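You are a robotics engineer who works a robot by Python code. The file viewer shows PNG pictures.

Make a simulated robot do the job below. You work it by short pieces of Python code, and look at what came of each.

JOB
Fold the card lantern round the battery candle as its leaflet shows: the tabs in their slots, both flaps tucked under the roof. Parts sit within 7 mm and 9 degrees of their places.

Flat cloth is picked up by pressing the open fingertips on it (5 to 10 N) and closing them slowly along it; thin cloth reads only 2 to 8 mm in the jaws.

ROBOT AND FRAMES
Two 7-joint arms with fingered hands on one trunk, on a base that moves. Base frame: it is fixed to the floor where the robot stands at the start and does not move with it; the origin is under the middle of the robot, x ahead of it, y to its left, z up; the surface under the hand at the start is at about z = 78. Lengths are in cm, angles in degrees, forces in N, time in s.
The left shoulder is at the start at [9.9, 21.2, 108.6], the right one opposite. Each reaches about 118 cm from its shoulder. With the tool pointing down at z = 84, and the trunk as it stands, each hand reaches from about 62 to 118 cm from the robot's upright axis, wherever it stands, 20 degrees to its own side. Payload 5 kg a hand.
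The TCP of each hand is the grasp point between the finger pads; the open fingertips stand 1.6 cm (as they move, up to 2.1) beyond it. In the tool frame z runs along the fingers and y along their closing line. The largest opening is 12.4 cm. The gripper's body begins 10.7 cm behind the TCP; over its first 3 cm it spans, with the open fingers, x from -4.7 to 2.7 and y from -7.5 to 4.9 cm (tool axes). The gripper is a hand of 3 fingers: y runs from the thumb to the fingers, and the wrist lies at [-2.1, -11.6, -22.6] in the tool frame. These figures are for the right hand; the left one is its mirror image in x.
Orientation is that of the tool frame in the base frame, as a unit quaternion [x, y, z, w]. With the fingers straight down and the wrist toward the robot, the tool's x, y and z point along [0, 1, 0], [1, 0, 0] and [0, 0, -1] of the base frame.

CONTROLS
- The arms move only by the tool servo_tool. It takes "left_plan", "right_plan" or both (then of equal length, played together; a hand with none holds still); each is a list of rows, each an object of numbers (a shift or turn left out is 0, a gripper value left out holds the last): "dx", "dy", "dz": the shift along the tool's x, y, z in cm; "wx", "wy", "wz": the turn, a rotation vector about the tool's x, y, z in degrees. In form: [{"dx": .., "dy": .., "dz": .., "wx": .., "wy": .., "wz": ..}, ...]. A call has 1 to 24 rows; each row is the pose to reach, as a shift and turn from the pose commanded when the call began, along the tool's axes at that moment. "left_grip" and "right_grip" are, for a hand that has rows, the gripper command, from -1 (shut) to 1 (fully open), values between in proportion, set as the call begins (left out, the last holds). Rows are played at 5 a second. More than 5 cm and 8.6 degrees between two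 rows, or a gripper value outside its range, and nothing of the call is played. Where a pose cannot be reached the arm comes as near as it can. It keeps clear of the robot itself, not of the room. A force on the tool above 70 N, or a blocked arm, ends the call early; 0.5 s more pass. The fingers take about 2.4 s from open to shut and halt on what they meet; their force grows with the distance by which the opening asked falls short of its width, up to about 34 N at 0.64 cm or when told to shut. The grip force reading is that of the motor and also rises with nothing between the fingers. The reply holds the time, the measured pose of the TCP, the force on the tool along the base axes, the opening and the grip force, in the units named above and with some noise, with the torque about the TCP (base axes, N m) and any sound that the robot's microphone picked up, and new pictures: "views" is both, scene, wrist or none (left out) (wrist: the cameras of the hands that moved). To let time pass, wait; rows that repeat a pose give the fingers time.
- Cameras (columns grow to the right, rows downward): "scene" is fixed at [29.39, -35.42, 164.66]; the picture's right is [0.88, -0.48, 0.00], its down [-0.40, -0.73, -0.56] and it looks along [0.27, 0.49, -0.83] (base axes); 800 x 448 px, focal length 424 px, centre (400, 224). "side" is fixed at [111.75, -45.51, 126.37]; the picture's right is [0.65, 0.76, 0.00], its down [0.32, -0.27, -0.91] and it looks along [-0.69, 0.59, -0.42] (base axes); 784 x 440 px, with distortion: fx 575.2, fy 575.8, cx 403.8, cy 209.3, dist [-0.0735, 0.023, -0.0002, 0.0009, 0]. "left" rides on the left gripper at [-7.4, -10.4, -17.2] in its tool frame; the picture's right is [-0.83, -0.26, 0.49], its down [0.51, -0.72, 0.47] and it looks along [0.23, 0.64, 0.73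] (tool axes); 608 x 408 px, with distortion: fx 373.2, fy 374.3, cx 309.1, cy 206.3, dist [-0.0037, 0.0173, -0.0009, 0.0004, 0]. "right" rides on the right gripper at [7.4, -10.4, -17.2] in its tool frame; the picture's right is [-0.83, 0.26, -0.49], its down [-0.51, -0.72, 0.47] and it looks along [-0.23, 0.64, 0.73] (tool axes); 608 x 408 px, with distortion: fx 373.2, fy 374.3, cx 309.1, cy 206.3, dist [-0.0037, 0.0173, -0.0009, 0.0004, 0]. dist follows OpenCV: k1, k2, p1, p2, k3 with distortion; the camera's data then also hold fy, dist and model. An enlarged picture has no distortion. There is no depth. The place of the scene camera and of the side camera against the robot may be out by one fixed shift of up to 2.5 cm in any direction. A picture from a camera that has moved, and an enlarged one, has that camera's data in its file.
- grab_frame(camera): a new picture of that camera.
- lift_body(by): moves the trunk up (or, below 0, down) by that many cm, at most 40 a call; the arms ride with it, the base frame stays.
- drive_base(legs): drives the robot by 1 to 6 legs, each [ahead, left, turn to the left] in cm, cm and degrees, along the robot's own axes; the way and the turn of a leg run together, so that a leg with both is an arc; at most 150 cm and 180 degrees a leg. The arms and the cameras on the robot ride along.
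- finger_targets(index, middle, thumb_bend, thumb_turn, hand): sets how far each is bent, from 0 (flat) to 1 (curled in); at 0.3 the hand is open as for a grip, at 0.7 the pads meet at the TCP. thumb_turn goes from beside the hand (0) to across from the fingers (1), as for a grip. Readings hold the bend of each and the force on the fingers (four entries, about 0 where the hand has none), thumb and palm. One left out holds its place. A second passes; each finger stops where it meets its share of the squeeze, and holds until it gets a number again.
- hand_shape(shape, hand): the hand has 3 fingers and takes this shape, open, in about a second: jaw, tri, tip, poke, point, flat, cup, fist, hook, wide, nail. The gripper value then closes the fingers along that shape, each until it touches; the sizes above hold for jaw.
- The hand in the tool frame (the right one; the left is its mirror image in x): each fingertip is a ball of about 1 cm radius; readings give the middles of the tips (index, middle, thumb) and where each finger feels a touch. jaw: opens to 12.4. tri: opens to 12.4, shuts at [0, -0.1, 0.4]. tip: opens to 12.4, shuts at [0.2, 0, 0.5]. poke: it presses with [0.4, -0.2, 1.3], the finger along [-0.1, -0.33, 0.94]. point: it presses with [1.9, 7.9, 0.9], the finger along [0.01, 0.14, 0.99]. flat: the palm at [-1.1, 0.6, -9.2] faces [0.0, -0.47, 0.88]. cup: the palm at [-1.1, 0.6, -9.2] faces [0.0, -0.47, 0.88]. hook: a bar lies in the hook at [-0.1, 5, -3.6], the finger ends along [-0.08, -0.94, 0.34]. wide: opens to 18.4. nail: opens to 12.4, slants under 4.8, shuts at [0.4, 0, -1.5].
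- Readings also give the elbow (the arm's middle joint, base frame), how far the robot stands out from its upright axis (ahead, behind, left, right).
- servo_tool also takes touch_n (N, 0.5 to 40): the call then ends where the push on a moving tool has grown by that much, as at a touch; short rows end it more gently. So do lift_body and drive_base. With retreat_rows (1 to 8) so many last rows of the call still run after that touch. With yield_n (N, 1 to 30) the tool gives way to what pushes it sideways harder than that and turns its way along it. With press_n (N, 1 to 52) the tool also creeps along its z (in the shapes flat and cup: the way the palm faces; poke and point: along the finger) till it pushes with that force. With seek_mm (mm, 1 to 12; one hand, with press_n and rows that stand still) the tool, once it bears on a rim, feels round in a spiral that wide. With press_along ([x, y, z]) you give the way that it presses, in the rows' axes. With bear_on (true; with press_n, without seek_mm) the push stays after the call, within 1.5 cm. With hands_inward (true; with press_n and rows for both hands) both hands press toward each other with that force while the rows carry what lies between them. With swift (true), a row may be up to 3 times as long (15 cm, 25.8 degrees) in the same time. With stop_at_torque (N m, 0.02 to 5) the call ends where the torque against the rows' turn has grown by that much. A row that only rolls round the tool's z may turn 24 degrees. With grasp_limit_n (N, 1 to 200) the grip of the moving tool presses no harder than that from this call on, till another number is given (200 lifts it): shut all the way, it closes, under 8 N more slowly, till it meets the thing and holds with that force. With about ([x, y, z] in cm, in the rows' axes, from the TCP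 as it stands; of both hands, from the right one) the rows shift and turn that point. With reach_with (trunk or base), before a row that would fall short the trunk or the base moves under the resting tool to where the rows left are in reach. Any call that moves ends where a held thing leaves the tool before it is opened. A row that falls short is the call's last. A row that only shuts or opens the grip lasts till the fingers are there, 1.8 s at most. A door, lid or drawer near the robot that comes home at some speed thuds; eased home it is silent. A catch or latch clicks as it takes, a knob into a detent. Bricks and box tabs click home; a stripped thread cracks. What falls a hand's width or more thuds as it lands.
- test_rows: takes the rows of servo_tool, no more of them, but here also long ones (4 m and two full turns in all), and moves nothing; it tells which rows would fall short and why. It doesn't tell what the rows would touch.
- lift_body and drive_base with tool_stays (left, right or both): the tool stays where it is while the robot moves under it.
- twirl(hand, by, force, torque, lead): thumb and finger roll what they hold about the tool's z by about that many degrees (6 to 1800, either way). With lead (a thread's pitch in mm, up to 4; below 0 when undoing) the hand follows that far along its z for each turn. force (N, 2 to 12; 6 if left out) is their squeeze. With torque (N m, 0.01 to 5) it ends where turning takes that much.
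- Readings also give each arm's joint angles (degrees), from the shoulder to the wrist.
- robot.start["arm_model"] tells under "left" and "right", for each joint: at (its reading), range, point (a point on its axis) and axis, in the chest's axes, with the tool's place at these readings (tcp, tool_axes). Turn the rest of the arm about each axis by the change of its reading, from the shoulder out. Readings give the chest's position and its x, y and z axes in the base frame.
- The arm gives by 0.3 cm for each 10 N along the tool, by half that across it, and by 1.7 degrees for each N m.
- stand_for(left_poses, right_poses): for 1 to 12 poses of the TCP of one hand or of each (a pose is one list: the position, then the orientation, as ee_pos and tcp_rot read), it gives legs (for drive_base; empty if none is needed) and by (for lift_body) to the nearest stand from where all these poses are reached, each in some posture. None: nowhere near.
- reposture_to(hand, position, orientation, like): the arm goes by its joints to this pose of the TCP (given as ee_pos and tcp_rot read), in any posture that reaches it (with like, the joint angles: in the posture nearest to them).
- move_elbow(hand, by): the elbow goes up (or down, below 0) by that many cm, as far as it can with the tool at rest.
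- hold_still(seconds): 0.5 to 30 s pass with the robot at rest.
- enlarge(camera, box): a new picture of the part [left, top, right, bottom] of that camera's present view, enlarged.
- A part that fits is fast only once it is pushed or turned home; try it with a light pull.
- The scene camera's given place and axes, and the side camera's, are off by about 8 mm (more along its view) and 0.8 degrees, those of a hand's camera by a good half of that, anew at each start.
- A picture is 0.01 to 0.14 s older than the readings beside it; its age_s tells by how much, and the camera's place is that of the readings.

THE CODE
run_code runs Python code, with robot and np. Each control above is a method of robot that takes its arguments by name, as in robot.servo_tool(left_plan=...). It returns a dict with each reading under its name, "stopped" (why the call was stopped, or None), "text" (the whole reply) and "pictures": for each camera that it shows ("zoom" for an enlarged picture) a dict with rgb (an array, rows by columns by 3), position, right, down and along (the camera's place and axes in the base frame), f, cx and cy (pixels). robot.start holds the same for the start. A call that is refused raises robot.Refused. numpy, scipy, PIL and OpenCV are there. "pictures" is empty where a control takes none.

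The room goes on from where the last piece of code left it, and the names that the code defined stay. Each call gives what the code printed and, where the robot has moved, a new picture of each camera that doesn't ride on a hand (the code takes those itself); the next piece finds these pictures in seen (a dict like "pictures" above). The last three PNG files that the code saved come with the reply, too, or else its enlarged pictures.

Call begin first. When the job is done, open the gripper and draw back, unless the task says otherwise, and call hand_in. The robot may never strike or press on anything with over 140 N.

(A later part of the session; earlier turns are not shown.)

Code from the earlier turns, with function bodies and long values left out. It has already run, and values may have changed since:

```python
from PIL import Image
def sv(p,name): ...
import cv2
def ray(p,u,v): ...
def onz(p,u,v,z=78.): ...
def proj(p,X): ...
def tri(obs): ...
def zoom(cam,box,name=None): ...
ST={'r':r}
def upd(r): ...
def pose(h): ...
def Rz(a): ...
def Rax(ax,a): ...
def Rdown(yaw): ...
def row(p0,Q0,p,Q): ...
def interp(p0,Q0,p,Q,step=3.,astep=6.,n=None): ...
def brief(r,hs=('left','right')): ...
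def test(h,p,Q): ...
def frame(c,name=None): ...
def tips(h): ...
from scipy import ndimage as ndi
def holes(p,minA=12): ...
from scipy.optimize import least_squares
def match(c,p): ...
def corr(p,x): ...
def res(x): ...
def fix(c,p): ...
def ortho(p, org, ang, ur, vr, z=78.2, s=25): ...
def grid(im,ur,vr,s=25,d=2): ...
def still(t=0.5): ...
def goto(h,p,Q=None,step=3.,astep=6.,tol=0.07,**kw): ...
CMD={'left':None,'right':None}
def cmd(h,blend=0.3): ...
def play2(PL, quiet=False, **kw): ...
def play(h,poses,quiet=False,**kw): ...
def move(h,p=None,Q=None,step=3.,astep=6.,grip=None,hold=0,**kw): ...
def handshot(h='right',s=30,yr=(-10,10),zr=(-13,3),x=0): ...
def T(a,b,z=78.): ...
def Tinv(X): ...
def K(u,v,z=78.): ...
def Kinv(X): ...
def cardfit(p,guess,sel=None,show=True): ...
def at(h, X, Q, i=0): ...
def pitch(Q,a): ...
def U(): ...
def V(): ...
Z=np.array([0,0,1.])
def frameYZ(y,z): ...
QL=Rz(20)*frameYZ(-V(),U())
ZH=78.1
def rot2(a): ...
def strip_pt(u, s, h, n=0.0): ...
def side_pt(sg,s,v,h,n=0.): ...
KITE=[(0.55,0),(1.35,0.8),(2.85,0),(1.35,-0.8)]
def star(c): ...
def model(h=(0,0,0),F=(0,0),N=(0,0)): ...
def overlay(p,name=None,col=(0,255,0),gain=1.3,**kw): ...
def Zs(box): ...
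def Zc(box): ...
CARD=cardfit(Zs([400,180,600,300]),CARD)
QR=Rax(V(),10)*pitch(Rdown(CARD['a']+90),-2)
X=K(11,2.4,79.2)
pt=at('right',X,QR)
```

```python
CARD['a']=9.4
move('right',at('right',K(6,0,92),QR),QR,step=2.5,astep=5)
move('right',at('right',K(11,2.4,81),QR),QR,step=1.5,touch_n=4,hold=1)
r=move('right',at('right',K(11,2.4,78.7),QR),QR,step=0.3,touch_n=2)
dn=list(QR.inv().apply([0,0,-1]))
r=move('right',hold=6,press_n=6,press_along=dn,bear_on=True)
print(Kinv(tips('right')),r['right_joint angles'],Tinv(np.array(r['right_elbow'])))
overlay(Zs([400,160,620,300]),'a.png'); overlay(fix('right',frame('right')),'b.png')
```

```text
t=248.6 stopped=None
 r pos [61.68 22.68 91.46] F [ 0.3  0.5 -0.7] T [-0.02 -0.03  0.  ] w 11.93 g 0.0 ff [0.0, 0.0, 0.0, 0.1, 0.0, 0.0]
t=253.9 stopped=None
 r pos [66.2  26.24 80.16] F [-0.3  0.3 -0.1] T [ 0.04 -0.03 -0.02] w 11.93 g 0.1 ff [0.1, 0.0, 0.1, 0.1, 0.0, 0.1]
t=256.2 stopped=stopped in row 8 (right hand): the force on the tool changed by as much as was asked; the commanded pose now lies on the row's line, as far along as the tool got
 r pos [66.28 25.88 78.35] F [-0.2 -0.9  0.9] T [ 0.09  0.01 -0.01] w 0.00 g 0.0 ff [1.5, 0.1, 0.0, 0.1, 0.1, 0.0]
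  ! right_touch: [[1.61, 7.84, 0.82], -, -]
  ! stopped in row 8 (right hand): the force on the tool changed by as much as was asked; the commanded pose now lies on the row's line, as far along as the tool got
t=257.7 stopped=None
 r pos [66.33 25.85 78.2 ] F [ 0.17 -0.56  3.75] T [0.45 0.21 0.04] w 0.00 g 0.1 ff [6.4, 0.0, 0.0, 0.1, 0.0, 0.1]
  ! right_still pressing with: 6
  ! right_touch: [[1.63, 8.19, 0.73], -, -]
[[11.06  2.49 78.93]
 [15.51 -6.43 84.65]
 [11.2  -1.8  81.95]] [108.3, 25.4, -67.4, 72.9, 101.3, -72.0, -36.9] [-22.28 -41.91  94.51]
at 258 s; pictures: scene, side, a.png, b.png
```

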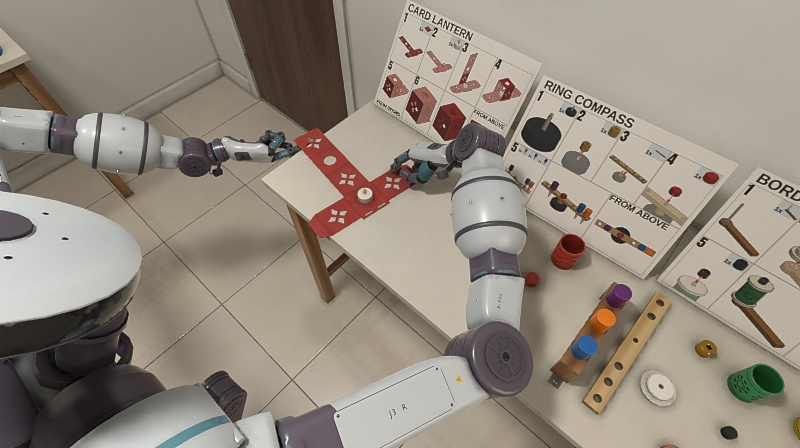

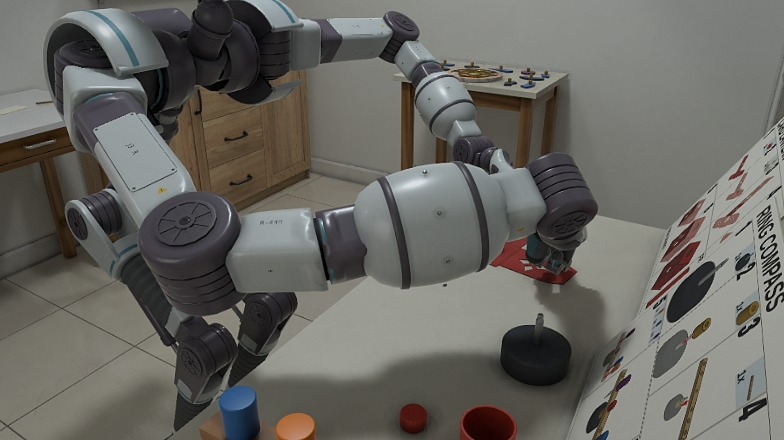

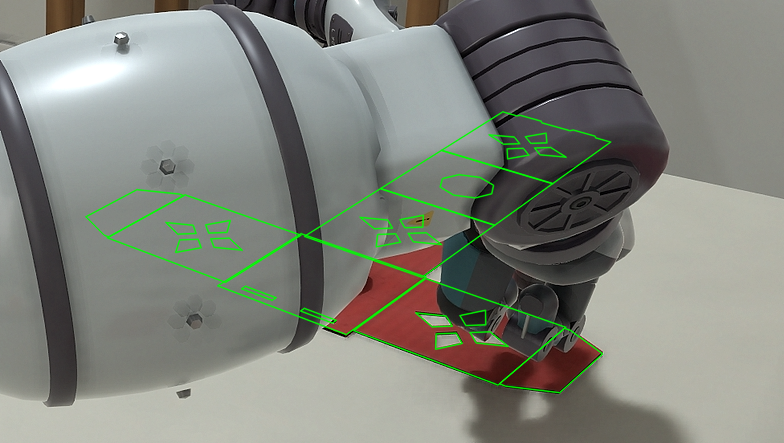

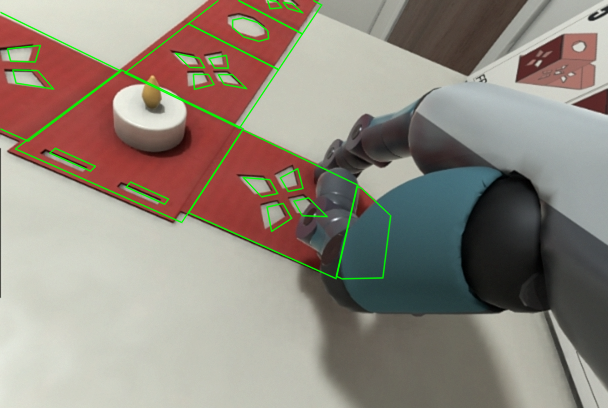

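```python
def arcpt(th,rho,u=-1.5,off=1.15):
    P=np.array([4,ZH])+rho*rot2(th)+off*rot2(th-90); return K(u,P[0],P[1])
ps=[(at('left',arcpt(th,np.interp(th,[0,8,35],[24.2,24.2,22.5])),QL),QL) for th in np.arange(0,35.1,2.5)]
r=play('left',ps+[ps[-1]]*3); brief(r,('right',))
overlay(Zc([250,70,450,240]),'a.png',h=(35,0,0)); overlay(fix('right',frame('right')),'b.png',h=(35,0,0))
```

```text
t=262.2 stopped=None
 l pos [43.91 58.29 91.99] F [0.25 0.31 0.01] T [ 0.02  0.02 -0.02] w 0.01 g 0.2 ff [0.3, 0.0, 0.0, 0.0, 0.1, 0.0]
  ! right_still pressing with: 6
  ! right_touch: [[1.6, 8.1, 0.74], -, -]
t=262.2 stopped=None
 r pos [66.32 25.88 78.18] F [ 0.13 -0.43  5.78] T [0.48 0.15 0.01] w 0.00 g 0.0 ff [6.1, 0.1, 0.1, 0.0, 0.0, 0.1]
  ! right_still pressing with: 6
  ! right_touch: [[1.6, 8.1, 0.74], -, -]
at 262 s; pictures: scene, side, a.png, b.png
```

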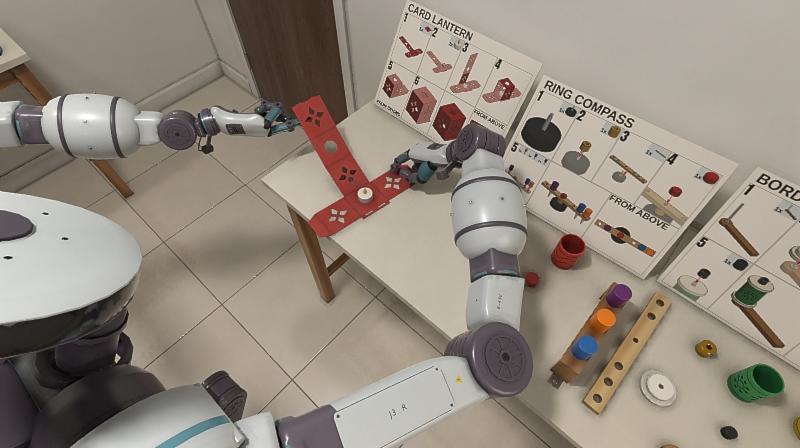

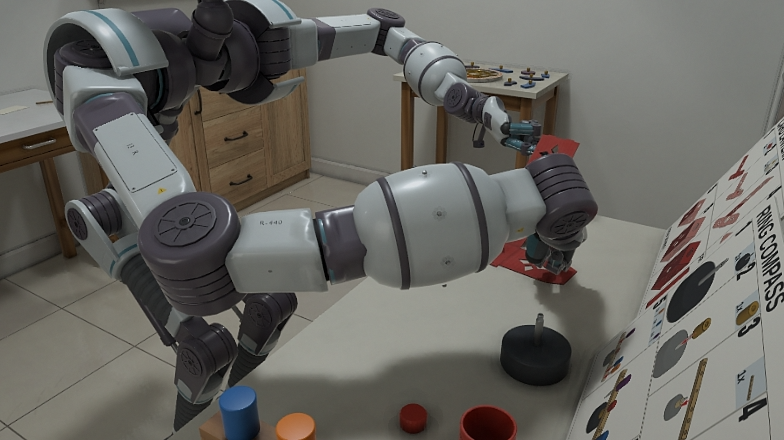

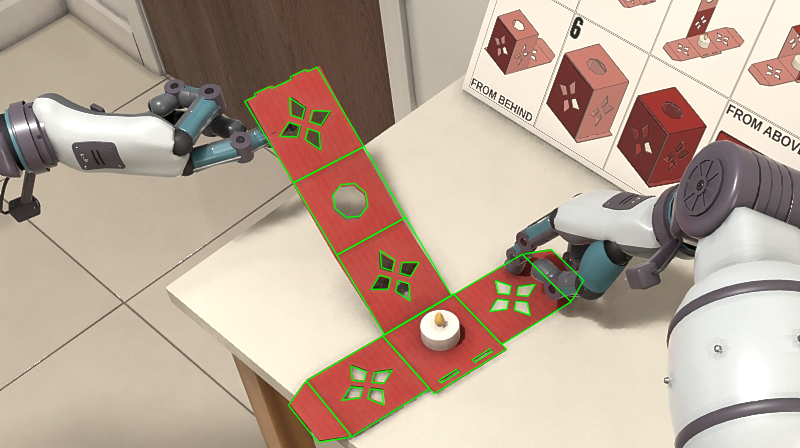

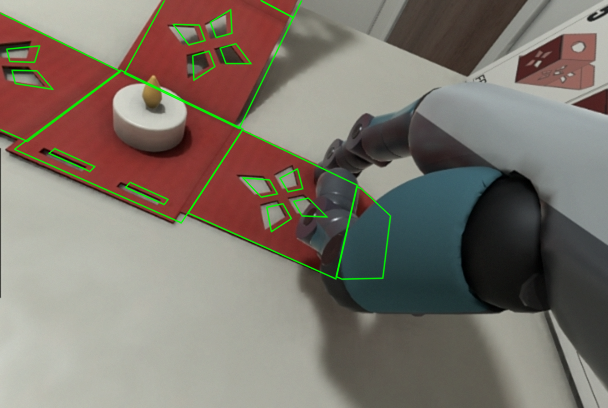

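```python
def redmask(p):
    im=p['rgb'].astype(float); return (im[...,0]-0.5*(im[...,1]+im[...,2]))/(im.sum(2)+1)>0.11
def edgemap(p):
    m=redmask(p); return np.where(m,-(ndi.distance_transform_edt(m)-0.5),ndi.distance_transform_edt(~m)-0.5)
def samples(L,idx=None,n=5):
    out=[]
    for k,poly in enumerate(L):
        if idx is not None and k not in idx: continue
        P=np.array(poly); Pn=np.roll(P,-1,0)
        for t in (np.arange(n)+.5)/n: out.append(P+(Pn-P)*t)
    return np.vstack(out)
def strip_samples(h):
    pts=[(sg*4.05,s) for sg in(1,-1) for s in np.arange(4.5,29.8,0.7)]+[(u,29.85) for u in (-3.7,-3.3,-.6,0,.6,3.3,3.7)]+[(u,30.1) for u in(-2.4,-1.6,1.6,2.4)]
    for poly in star((0,8.5))+star((0,25.5))+[[(1.77*np.cos(k*np.pi/4),17+1.77*np.sin(k*np.pi/4)) for k in range(8)]]:
        P=np.array(poly); Pn=np.roll(P,-1,0)
        for t in (.3,.7): pts+=list(P+(Pn-P)*t)
    return np.array([strip_pt(u,s,h) for u,s in pts])
def edgeres(p,E,X):
    uv=proj(p,X); ok=(uv[:,0]>0)&(uv[:,1]>0)&(uv[:,0]<E.shape[1]-1)&(uv[:,1]<E.shape[0]-1)
    dist=np.linalg.norm(X-p['position'],axis=1)
    return np.where(ok,ndi.map_coordinates(E,[uv[:,1],uv[:,0]],order=1,mode='nearest')*dist/p['f'],0.3)
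def fitstrip(ps,h0,spread=15,n=30):
    Es=[edgemap(p) for p in ps]; rng=np.random.default_rng(0)
    f=lambda h:np.concatenate([edgeres(p,E,strip_samples(h)) for p,E in zip(ps,Es)])
    best=None
    for k in range(n):
        s=least_squares(f,np.array(h0,float)+(rng.normal(size=3)*spread if k else 0),loss='cauchy',f_scale=0.15,diff_step=None,x_scale=5,max_nfev=25)
        if best is None or s.cost<best.cost: best=s
    print('strip angles',best.x,'cost %.2f'%best.cost); return best.x
ps=[(at('left',arcpt(th,22.5),QL),QL) for th in np.arange(38,95.1,3)]
r=play('left',ps+[ps[-1]]*3)
pz=Zc([270,60,470,240]); h=fitstrip([pz],(90,5,0),5,6); overlay(pz,'a.png',h=h)
ps=[(at('left',arcpt(th,22.5),QL),QL) for th in np.arange(93,49,-3)]
r=play('left',ps+[ps[-1]]*3)
pz=Zc([270,60,470,240]); h=fitstrip([pz],(65,2,0),10,10); overlay(pz,'b.png',h=h)
```

```text
t=267.0 stopped=None
 l pos [ 46.85  38.73 102.67] F [-0.02 -0.04 -0.11] T [ 0.03 -0.02 -0.02] w 0.01 g 0.0 ff [0.2, 0.0, 0.0, 0.1, 0.0, 0.0]
  ! right_still pressing with: 6
  ! right_touch: [[1.61, 7.91, 0.85], -, -]
strip angles [115.96 -68.04  43.15] cost 3.75
t=271.1 stopped=None
 l pos [44.21 54.36 96.58] F [ 0.05 -0.06 -0.36] T [ 0.02 -0.01 -0.01] w 0.01 g 0.1 ff [0.0, 0.0, 0.0, 0.1, 0.0, 0.0]
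  ! right_still pressing with: 6
  ! right_touch: [[1.54, 8.11, 0.74], -, -]
strip angles [ 20.79   1.84 -21.48] cost 3.51
at 271 s; pictures: scene, side, a.png, b.png
```

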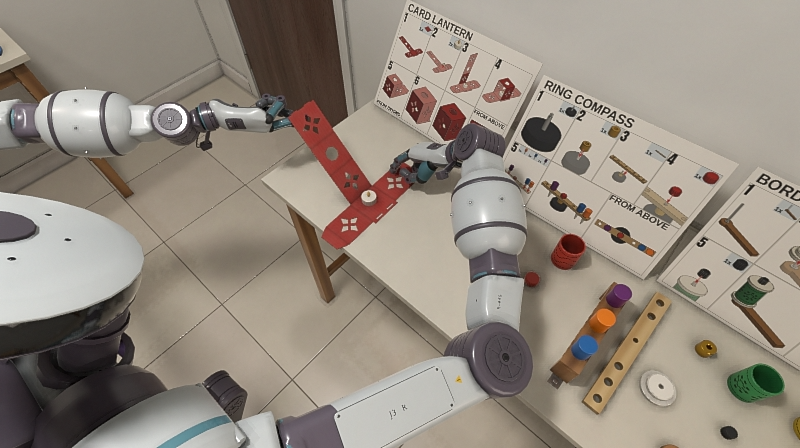

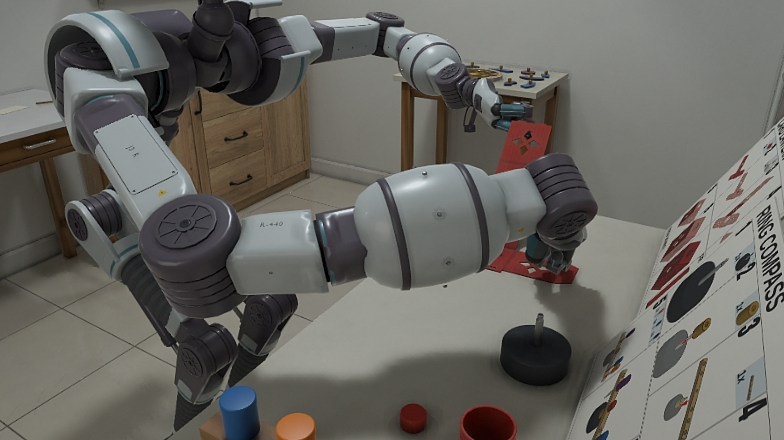

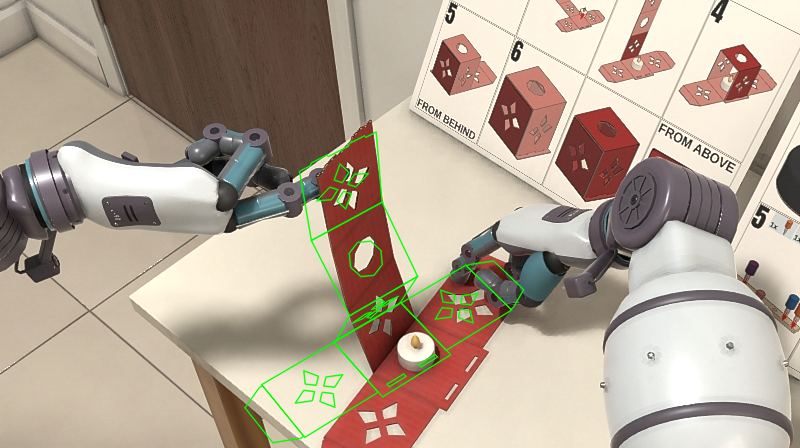

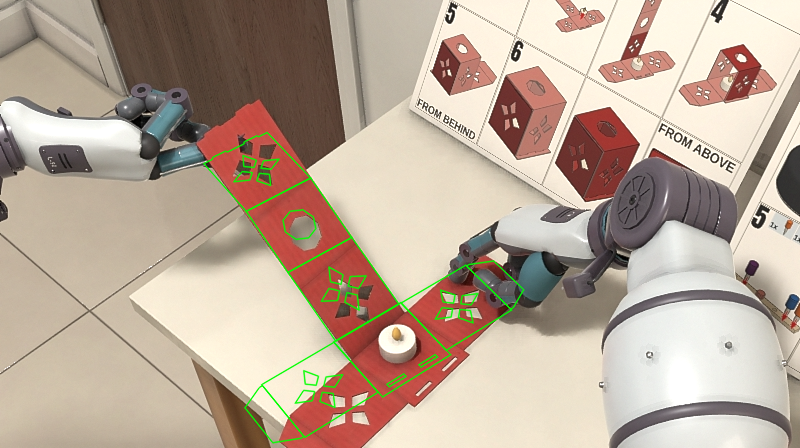

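```python
def _poly_s(polys,ts=(.3,.7)):
    pts=[]
    for poly in polys:
        P=np.array(poly,float); Pn=np.roll(P,-1,0)
        for t in ts: pts+=list(P+(Pn-P)*t)
    return pts
OCT=[[(1.77*np.cos(k*np.pi/4),17+1.77*np.sin(k*np.pi/4)) for k in range(8)]]
SS=np.array([(sg*4.05,s) for sg in(1,-1) for s in np.arange(4.5,29.8,0.7)]+[(u,29.85) for u in (-3.7,-3.3,-.6,0,.6,3.3,3.7)]+[(u,30.1) for u in(-2.4,-1.6,1.6,2.4)]+_poly_s(star((0,8.5))+star((0,25.5))+OCT))
WS=np.array([(s,sg*4) for sg in(1,-1) for s in np.arange(4.8,13,0.7)]+[(15.85,v) for v in np.arange(-2.2,2.3,0.7)]+[(13.4+2.45*t,sg*(3.85-1.25*t)) for sg in(1,-1) for t in(.2,.5,.8)]+_poly_s(star((8.74,0))))
FS=np.array([(u,-4.8) for u in np.arange(-4,4.1,0.5)]+[(sg*4.3,-4.4) for sg in(1,-1)]+_poly_s([[(sg*u,v) for u,v in [(0.95,-3.8),(3.05,-3.8),(3.05,-4.2),(0.95,-4.2)]] for sg in(1,-1)]))
def chain(s,b0,edges,h):
    P=np.array([b0,ZH]); a=0; b=b0; out=np.zeros((len(s),2)); done=np.zeros(len(s),bool)
    for hi,e in zip(h,edges):
        a+=hi; m=(~done)&(s<=e); out[m]=P+np.outer(s[m]-b,rot2(a)); done|=m; P=P+rot2(a)*(e-b); b=e
    return out
def allpts(x):
    # x: cx,cy,ang,h1,h2,h3,F1,F2,N1,N2
    a=chain(SS[:,1],4,(13,21,99),x[3:6]); L=[np.c_[SS[:,0],a]]
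    for sg,h in((1,x[6:8]),(-1,x[8:10])):
        a=chain(WS[:,0],4.3,(13.05,99),h); L.append(np.c_[sg*a[:,0],WS[:,1],a[:,1]])
    L.append(np.c_[FS,np.full(len(FS),ZH)]); P=np.vstack(L); c,s=rot2(x[2])
    return np.c_[x[0]+P[:,0]*c-P[:,1]*s,x[1]+P[:,0]*s+P[:,1]*c,P[:,2]]
STATE=np.r_[CARD['c'],CARD['a'],45,0,0,0,0,0,0]
def fitall(ps,x0,free,spread=None,n=20,fs=0.15):
    Es=[edgemap(p) for p in ps]; rng=np.random.default_rng(1); x0=np.array(x0,float); free=list(free)
    sp=np.array([1,1,5,8,8,8,5,5,5,5.] if spread is None else spread)[free]
    def f(y):
        x=x0.copy(); x[free]=y; X=allpts(x); return np.concatenate([edgeres(p,E,X) for p,E in zip(ps,Es)])
    best=None; sc=np.array([1,1,5,5,5,5,5,5,5,5.])[free]
    for k in range(n):
        y=x0[free]+(rng.normal(size=len(free))*sp if k else 0)
        if k>0 or n==1: y=least_squares(f,y,loss='cauchy',f_scale=0.5,x_scale=sc,max_nfev=15).x
        s=least_squares(f,y,loss='cauchy',f_scale=fs,x_scale=sc,max_nfev=25)
        if best is None or s.cost<best.cost: best=s
    x=x0.copy(); x[free]=best.x; print('fit T',Tinv(np.r_[x[:2],78])[:2],'ang %.1f'%x[2],'strip',x[3:6],'far',x[6:8],'near',x[8:],'cost %.2f'%best.cost); return x
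def setstate(x):
    global STATE,CARD
    STATE=np.array(x); CARD={'c':STATE[:2].copy(),'a':float(STATE[2])}
def ov(p,name=None,**kw): return overlay(p,name,h=STATE[3:6],F=STATE[6:8],N=STATE[8:10],**kw)
pz=Zc([270,70,460,260])
piv=K(11,2.4)[:2]; c=piv+Rz(16).apply(np.r_[CARD['c']-piv,0])[:2]
setstate(fitall([pz],np.r_[c,25,45,0,0,0,0,0,0],range(6))); ov(pz,'a.png')
print(Kinv(tips('left')),Kinv(tips('right')))
frame('left','b.png');frame('right','c.png')
```

```text
fit T [-2.89  4.02] ang 21.5 strip [45.68  0.08  0.15] far [0. 0.] near [0. 0.] cost 2.57
[[ 2.25 21.38 94.72]
 [-5.86 28.95 97.96]
 [-1.63 24.9  94.28]] [[11.    2.52 78.82]
 [13.52 -7.1  84.59]
 [10.24 -1.68 81.9 ]]
at 271 s; pictures: a.png, b.png, c.png
```

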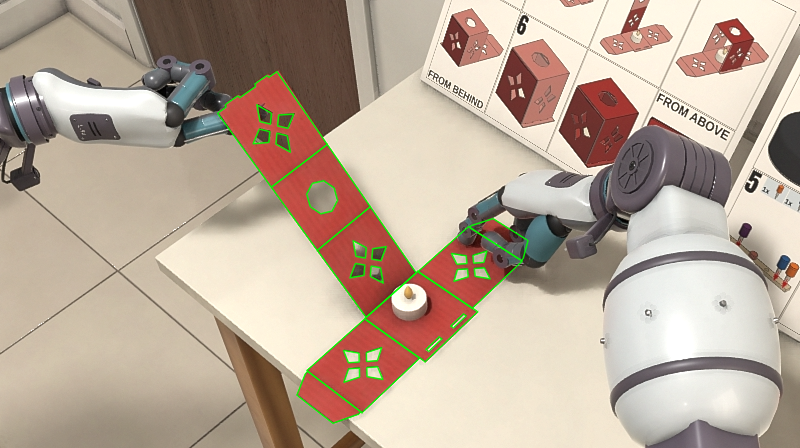

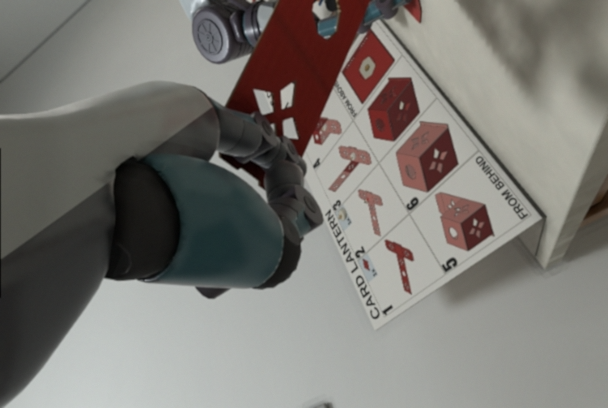

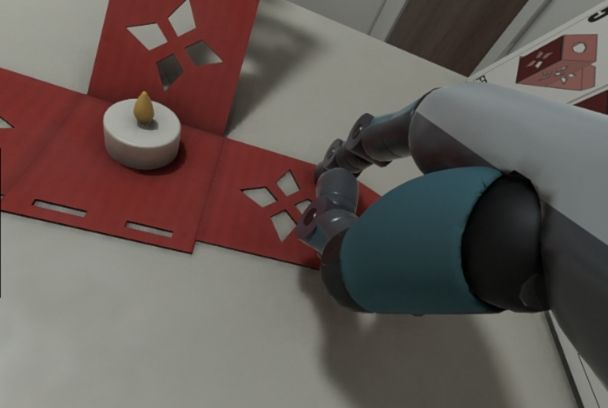

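```python
u0=Kinv(tips('left'))[0][0]
ps=[(at('left',arcpt(th,24,u0),QL),QL) for th in np.arange(44,19,-3)]
r=play('left',ps+[ps[-1]]*3)
pz=Zc([270,70,460,260]); setstate(fitall([pz],STATE,range(6),n=10)); ov(pz,'a.png')
def candle(p,guess=(0,0),name=None):
    im=ortho(p,CARD['c'],CARD['a'],(-5,5),(-5,5),z=79.85,s=40)
    im=grid(im,(-5,5),(-5,5),40,1); cv2.circle(im,(int(200+40*guess[0]),int(200-40*guess[1])),76,(0,255,0),1)
    if name: Image.fromarray(im).save(name)
    return im
pz2=Zc([340,170,400,230]); Image.fromarray(candle(pz2)).save('b.png')
```

```text
t=274.0 stopped=None
 l pos [42.19 59.66 87.2 ] F [ 0.01  0.27 -0.21] T [ 0.    0.03 -0.06] w 0.01 g 0.0 ff [0.0, 0.0, 0.0, 0.0, 0.0, 0.0]
  ! right_still pressing with: 6
  ! right_touch: [[1.51, 8.34, 0.75], -, -]
fit T [-2.86  3.83] ang 21.5 strip [44.13  0.19 -0.97] far [0. 0.] near [0. 0.] cost 2.50
at 274 s; pictures: scene, side, a.png, b.png
```

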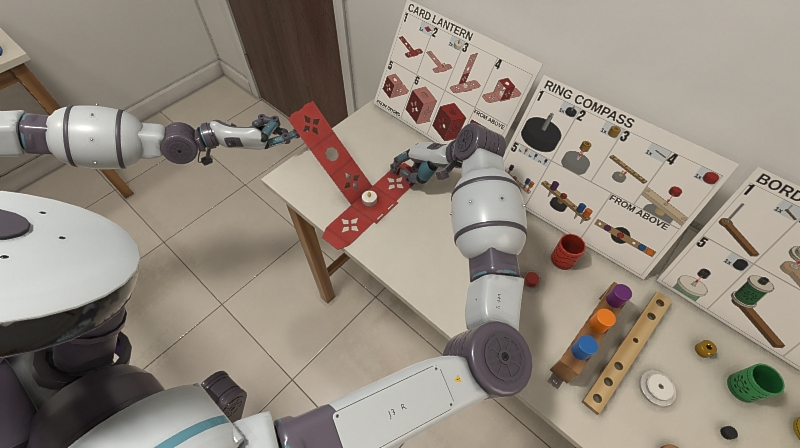

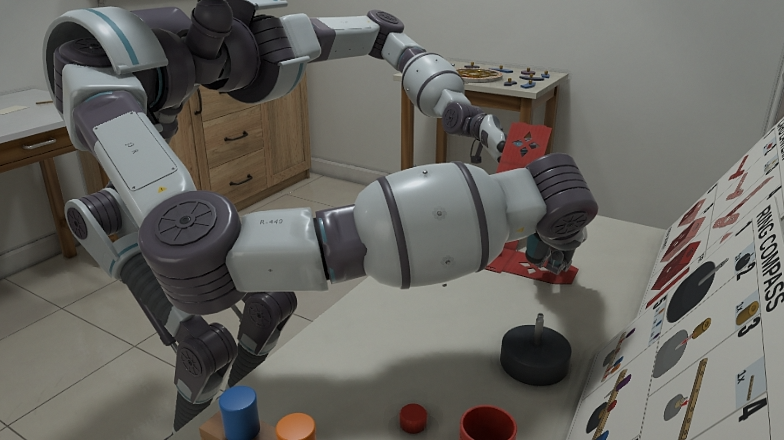

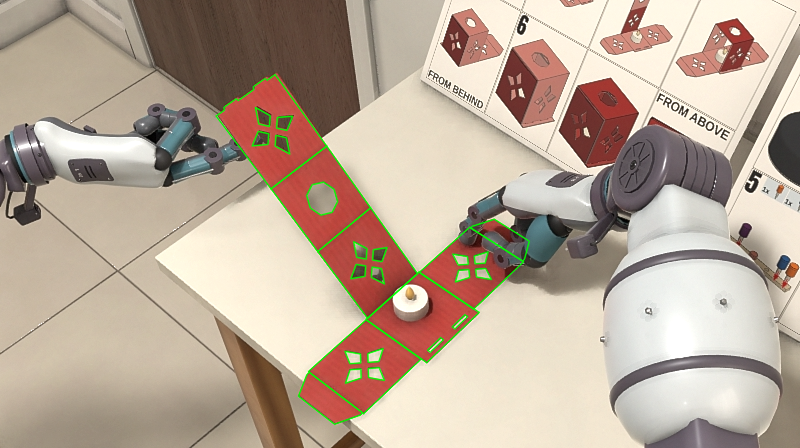

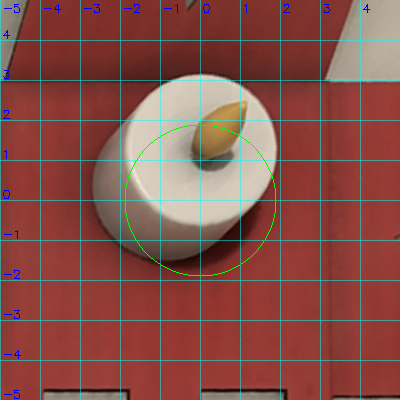

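```python
QL=Rz(20)*frameYZ(-V(),U())
move('left',at('left',arcpt(30,22.5,-1),QL),QL,step=1.5,astep=3,quiet=True)
move('left',at('left',arcpt(42.5,22.5,-1),QL),QL,step=0.7,hold=2)
p,Q=pose('right'); CMD['right']=None
move('right',p+[0,0,1.0],Q,step=0.2,quiet=True)
move('right',p+[0,0,8],Q,step=2,quiet=True)
Qc=Rdown(CARD['a'])
move('right',K(1,-12,94),Qc,step=2.5,astep=6,quiet=True)
upd(robot.hand_shape(shape='tri',hand='right'))
move('right',K(0,-10,92),Qc,grip=0.0,hold=8)
pr=fix('right',frame('right')); pz=Zs([420,110,620,300])
setstate(fitall([pr,pz],STATE,range(6),n=6)); ov(pz,'a.png'); ov(pr,'b.png')
Image.fromarray(np.hstack([candle(pr),candle(Zs([450,215,530,275]))])).save('c.png')
```

```text
t=277.6 stopped=None
 l pos [39.9  52.11 94.36] F [ 0.15 -0.14  0.22] T [0.01 0.01 0.01] w 0.01 g 0.0 ff [0.0, 0.0, 0.0, 0.1, 0.1, 0.0]
  ! right_still pressing with: 6
  ! right_touch: [[1.61, 8.03, 0.82], -, -]
t=286.1 stopped=None
 r pos [57.52 17.42 92.02] F [-0.09  0.09  0.04] T [0.03 0.   0.  ] w 6.22 g 0.0 ff [0.0, 0.1, 0.0, 0.0, 0.0, 0.0]
fit T [-2.86  3.82] ang 21.3 strip [44.12  0.4   4.43] far [0. 0.] near [0. 0.] cost 6.44
at 286 s; pictures: scene, side, a.png, b.png, c.png
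```

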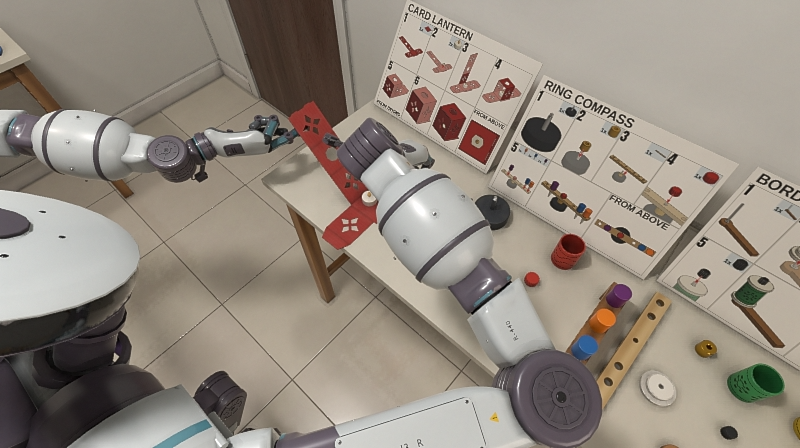

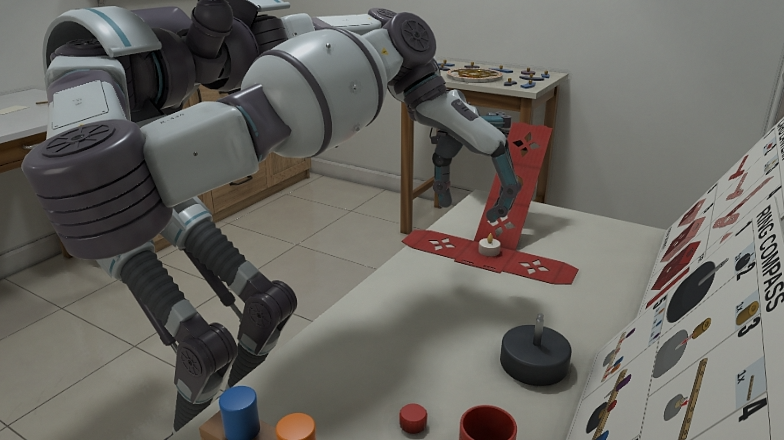

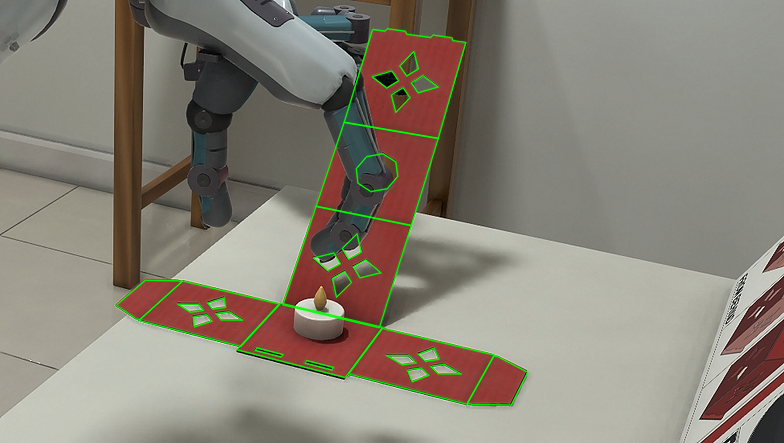

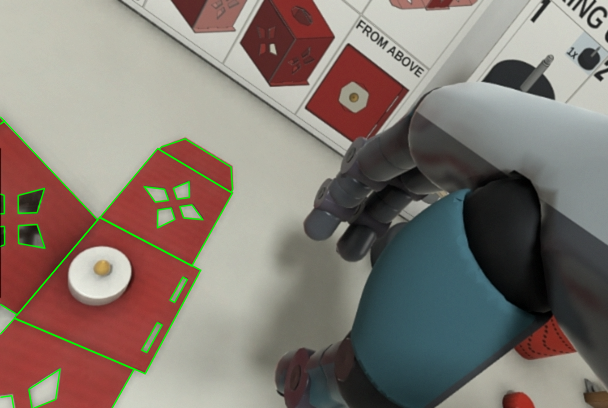

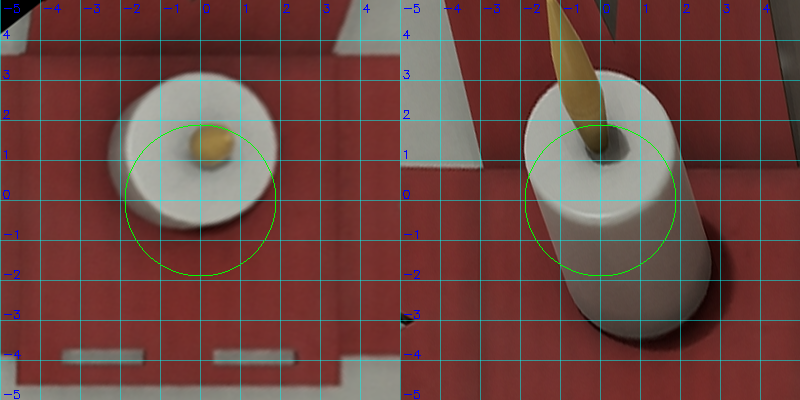

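```python
Qc=Rdown(CARD['a'])
move('right',K(0,0.5,88),Qc,step=2,quiet=True)
move('right',K(0,1.3,83.5),Qc,step=1.5,hold=2)
move('right',K(0,1.3,80.0),Qc,step=0.5,touch_n=2.5,hold=2)
r=move('right',grip=-0.25,hold=5,grasp_limit_n=5,quiet=True)
r=move('right',grip=-0.6,hold=8,grasp_limit_n=5)
print(Kinv(pose('right')[0]))
pr=fix('right',frame('right')); ov(pr,'a.png'); ov(Zs([450,215,530,275]),'b.png')
```

```text
t=289.0 stopped=None
 r pos [53.37 28.02 83.28] F [0.05 0.24 0.42] T [ 0.02  0.   -0.01] w 6.17 g 0.0 ff [0.0, 0.0, 0.0, 0.0, 0.1, 0.0]
t=291.0 stopped=None
 r pos [53.41 28.15 79.95] F [ 0.55 -0.1  -0.18] T [-0.02  0.01  0.01] w 6.17 g 0.0 ff [0.0, 0.0, 0.1, 0.1, 0.0, 0.0]
t=295.4 stopped=None
 r pos [53.41 28.16 79.95] F [-0.18  0.03  0.07] T [ 0.01 -0.01  0.02] w 3.34 g 5.1 ff [1.1, 2.0, 0.0, 0.0, 3.4, 0.1]
  ! right_touch: [[0.89, 1.77, 0.47], [-1.05, 1.93, 0.42], [-0.01, -1.56, 0.42]]
[ 0.08  1.43 79.95]
code35:40: RuntimeWarning: invalid value encountered in cast
  uv=proj(p,np.array(poly)); cv2.polylines(im,[np.round(uv*16).astype(np.int32)],True,col,1,cv2.LINE_AA,4)
at 295 s; pictures: scene, side, a.png, b.png
```

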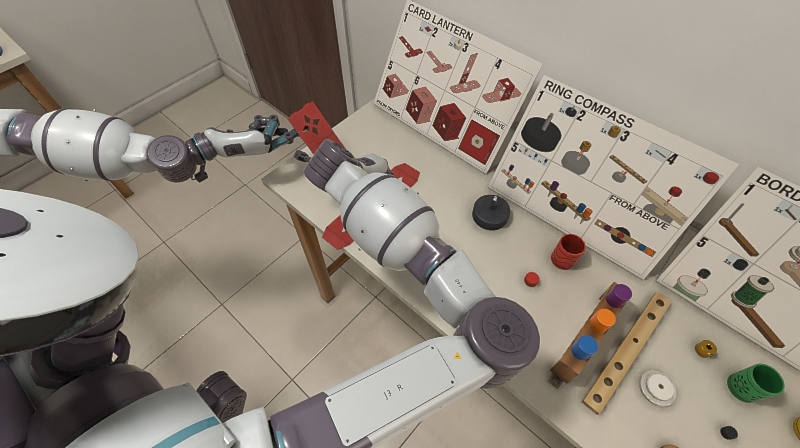

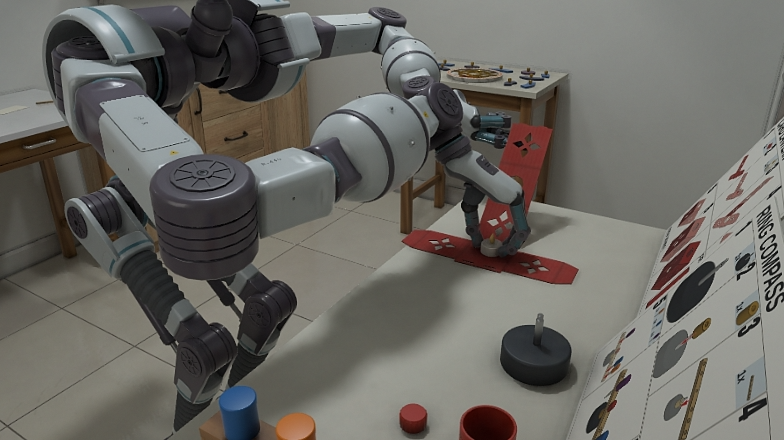

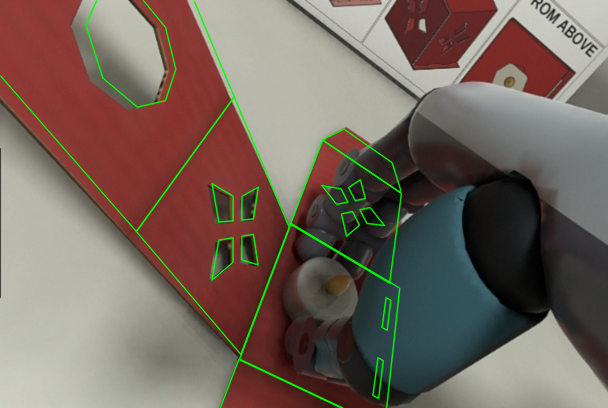

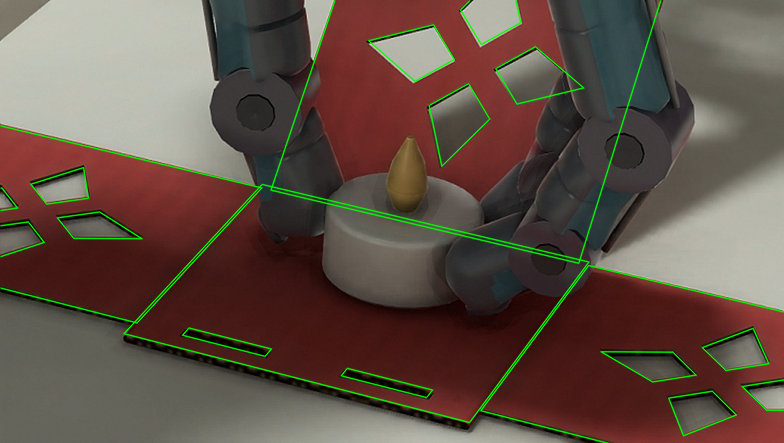

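```python
pz=Zs([450,215,530,275]); Image.fromarray(candle(pz,(0.2,1.4))).save('c.png')
p,Q=cmd('right')
move('right',p+[0,0,0.12],Q,hold=1,quiet=True)
d=-1.4*V()-0.2*U()
move('right',p+d+[0,0,0.12],Q,step=0.25,hold=2,quiet=True)
move('right',p+d,Q,hold=2)
r=move('right',grip=-0.05,hold=8,quiet=True)
move('right',p+d+[0,0,6],Q,step=1.5,quiet=True)
move('right',K(0,-10,92),Qc,hold=3,grasp_limit_n=200,quiet=True)
pr=fix('right',frame('right')); pz=Zs([420,110,620,300])
setstate(fitall([pr,pz],STATE,range(6),n=4)); ov(pz,'a.png')
Image.fromarray(np.hstack([candle(pr),candle(Zs([450,215,530,275]))])).save('b.png')
```

```text
t=298.3 stopped=None
 r pos [53.85 26.72 80.11] F [ 0.42 -0.14 -0.18] T [ 0.01  0.02 -0.02] w 3.34 g 5.0 ff [1.2, 2.0, 0.0, 0.0, 3.2, 0.0]
  ! right_touch: [[0.8, 1.8, 0.45], [-1.03, 1.86, 0.55], [0.09, -1.6, 0.4]]
fit T [-2.9   3.79] ang 21.3 strip [42.4   1.08  5.65] far [0. 0.] near [0. 0.] cost 6.43
at 304 s; pictures: scene, side, c.png, a.png, b.png
```

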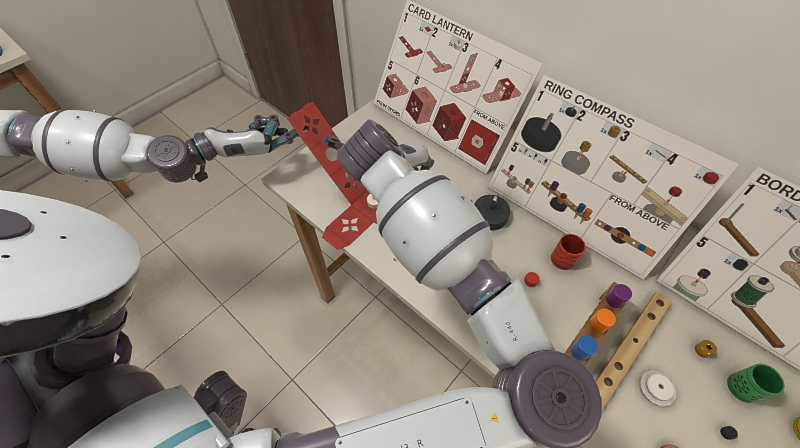

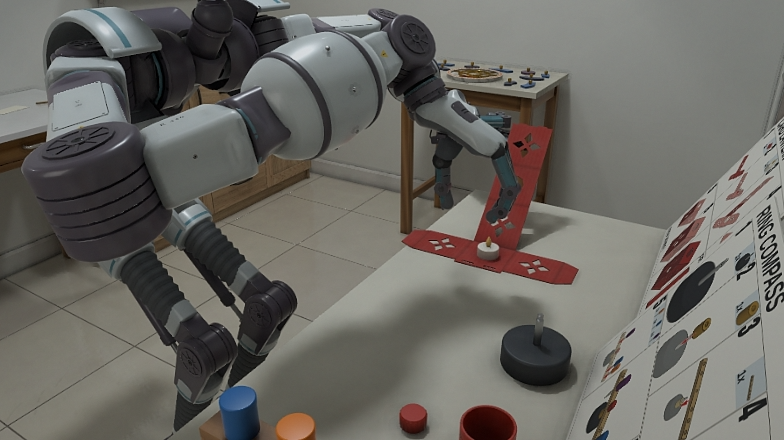

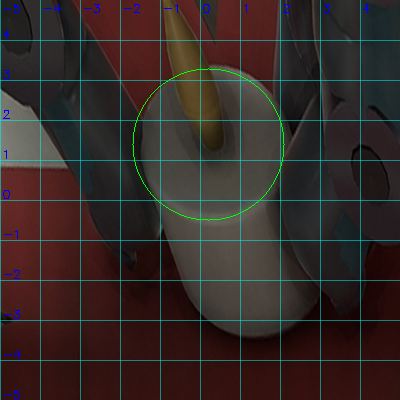

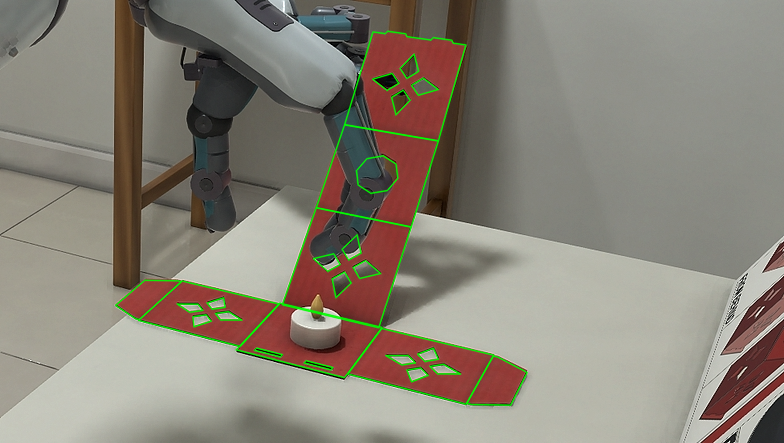

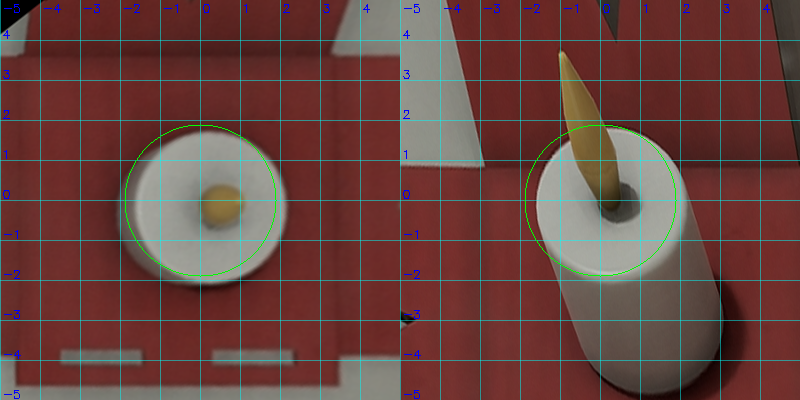

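```python
move('right',K(8,-12,93),Rdown(CARD['a']+45),step=2.5,quiet=True)
r=upd(robot.hand_shape(shape='point',hand='right')); print(r['right_fingertips'],r['right_bend'])
for b in (0.25,0.2):
    r=upd(robot.finger_targets(index=b,middle=b,hand='right')); r=still(1.5); print(b,r['right_fingertips'],r['right_bend'],r['right_shape'])
pz=Zs([400,100,640,300]); Image.fromarray(np.clip(pz['rgb']*1.4,0,255).astype(np.uint8)).save('a.png')
```

```text
[[1.96, 7.9, -0.01], [-1.41, -1.03, -6.21], [2.38, 3.89, -3.28]] [0.27, 0.97, 1.0, 0.67]
0.25 [[0.95, 8.03, -0.01], [-1.47, 6.59, 0.01], [2.29, 3.71, -3.18]] [0.25, 0.34, 1.0, 0.6] fingers
0.2 [[1.01, 8.37, -0.15], [-1.54, 9.36, 0.12], [2.29, 3.71, -3.18]] [0.22, 0.2, 1.0, 0.6] fingers
at 313 s; pictures: scene, side, a.png
```

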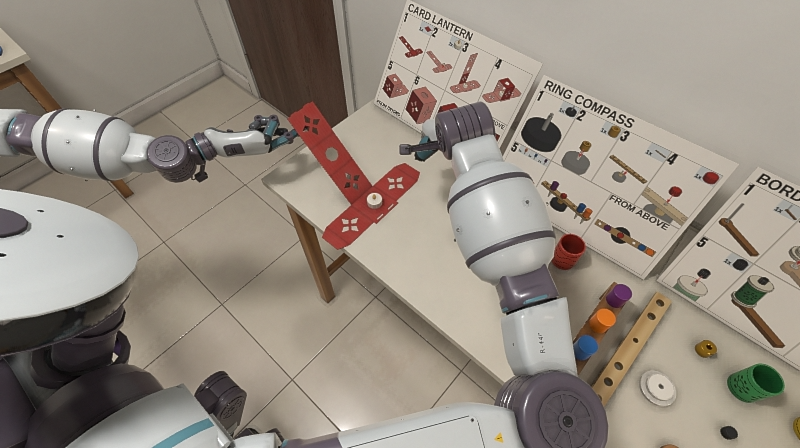

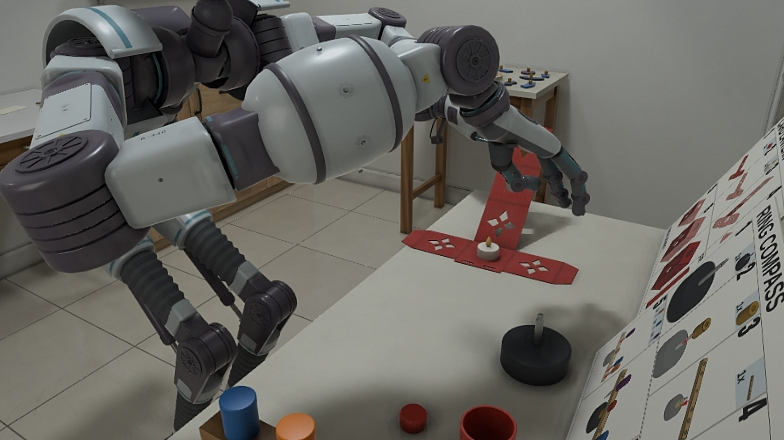

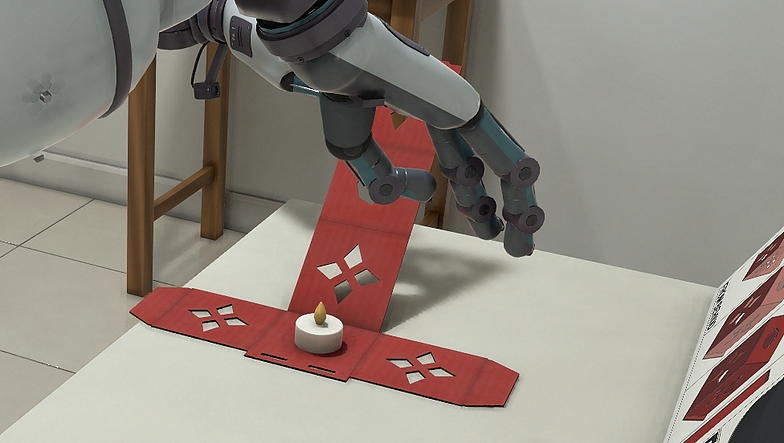

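```python
r=upd(robot.finger_targets(index=0.2,middle=0.22,thumb_bend=1,thumb_turn=1,hand='right')); r=still(1.5); print(r['right_fingertips'],r['right_bend'])
QR=pitch(Rdown(CARD['a']+98),-7)
tp=QR.apply(np.array(r['right_fingertips'])); d=tp[1]-tp[0]; ax=np.cross(d,Z)
QR=Rax(ax,-np.degrees(np.arcsin(d[2]/np.linalg.norm(d))))*QR
tp=QR.apply(np.array(r['right_fingertips'])); print(tp)
X=K(10.1,2.0,79.2); pt=at('right',X,QR)
print('tips',Kinv(pt+tp),'wrist',Tinv(pt+QR.apply([-2.1,-11.6,-22.6])),'cam',Kinv(pt+QR.apply([7.4,-10.4,-17.2])))
print(test('right',pt+[0,0,6],QR),test('right',pt,QR))
```

```text
[[1.01, 8.37, -0.15], [-1.5, 8.87, 0.21], [4.24, 4.59, -5.15]] [0.22, 0.22, 1.0, 0.29]
[[-5.04  6.64  1.25]
 [-3.1   8.35  1.25]
 [-6.09  0.94  5.25]]
tips [[10.1   2.   79.2 ]
 [12.53  2.89 79.2 ]
 [ 7.05 -2.94 83.21]] wrist [ 12.   -16.39  98.72] cam [  5.14 -19.95  92.52]
every row is in reach
right fingertips at the last pose, as now bent (base frame): [[62.5, 32.3, 85.2], [64.4, 34.0, 85.2], [61.5, 26.6, 89.2]] every row is in reach
right fingertips at the last pose, as now bent (base frame): [[62.5, 32.3, 79.2], [64.4, 34.0, 79.2], [61.5, 26.5, 83.2]]
at 316 s; pictures: scene, side
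```

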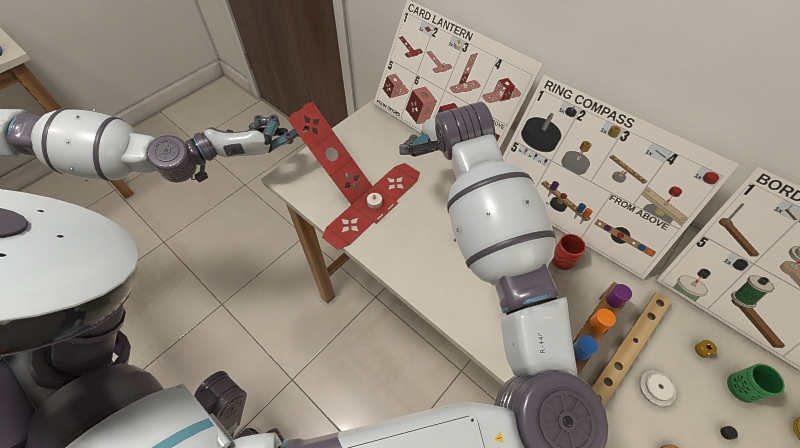

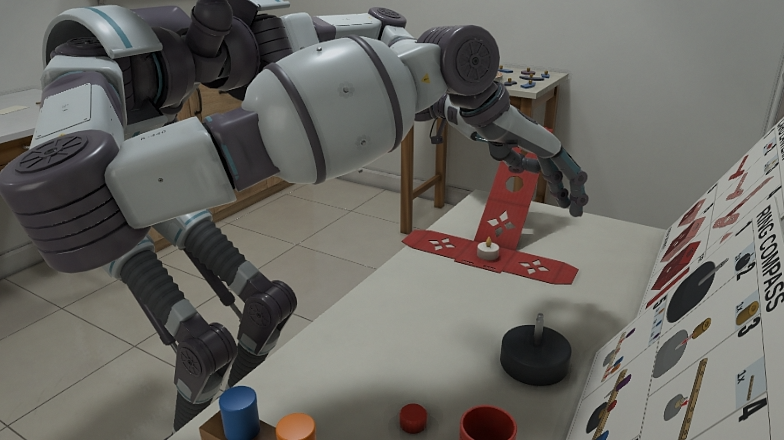

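```python
r=upd(robot.hand_shape(shape='poke',hand='right')); r=still(1); print(r['right_fingertips'],r['right_bend'])
r=upd(robot.finger_targets(index=0.2,middle=0.22,hand='right')); r=still(2.5); print(r['right_fingertips'],r['right_bend'])
pz=Zs([400,100,640,300]); Image.fromarray(np.clip(pz['rgb']*1.4,0,255).astype(np.uint8)).save('a.png')
```

```text
[[0.48, 0.14, 0.42], [-1.25, -0.4, -5.6], [0.91, -0.29, -5.04]] [0.71, 0.93, 1.0, 1.0]
[[1.07, 8.94, -0.37], [-1.62, 8.93, 0.19], [0.91, -0.29, -5.04]] [0.2, 0.22, 1.0, 1.0]
at 322 s; pictures: scene, side, a.png
```

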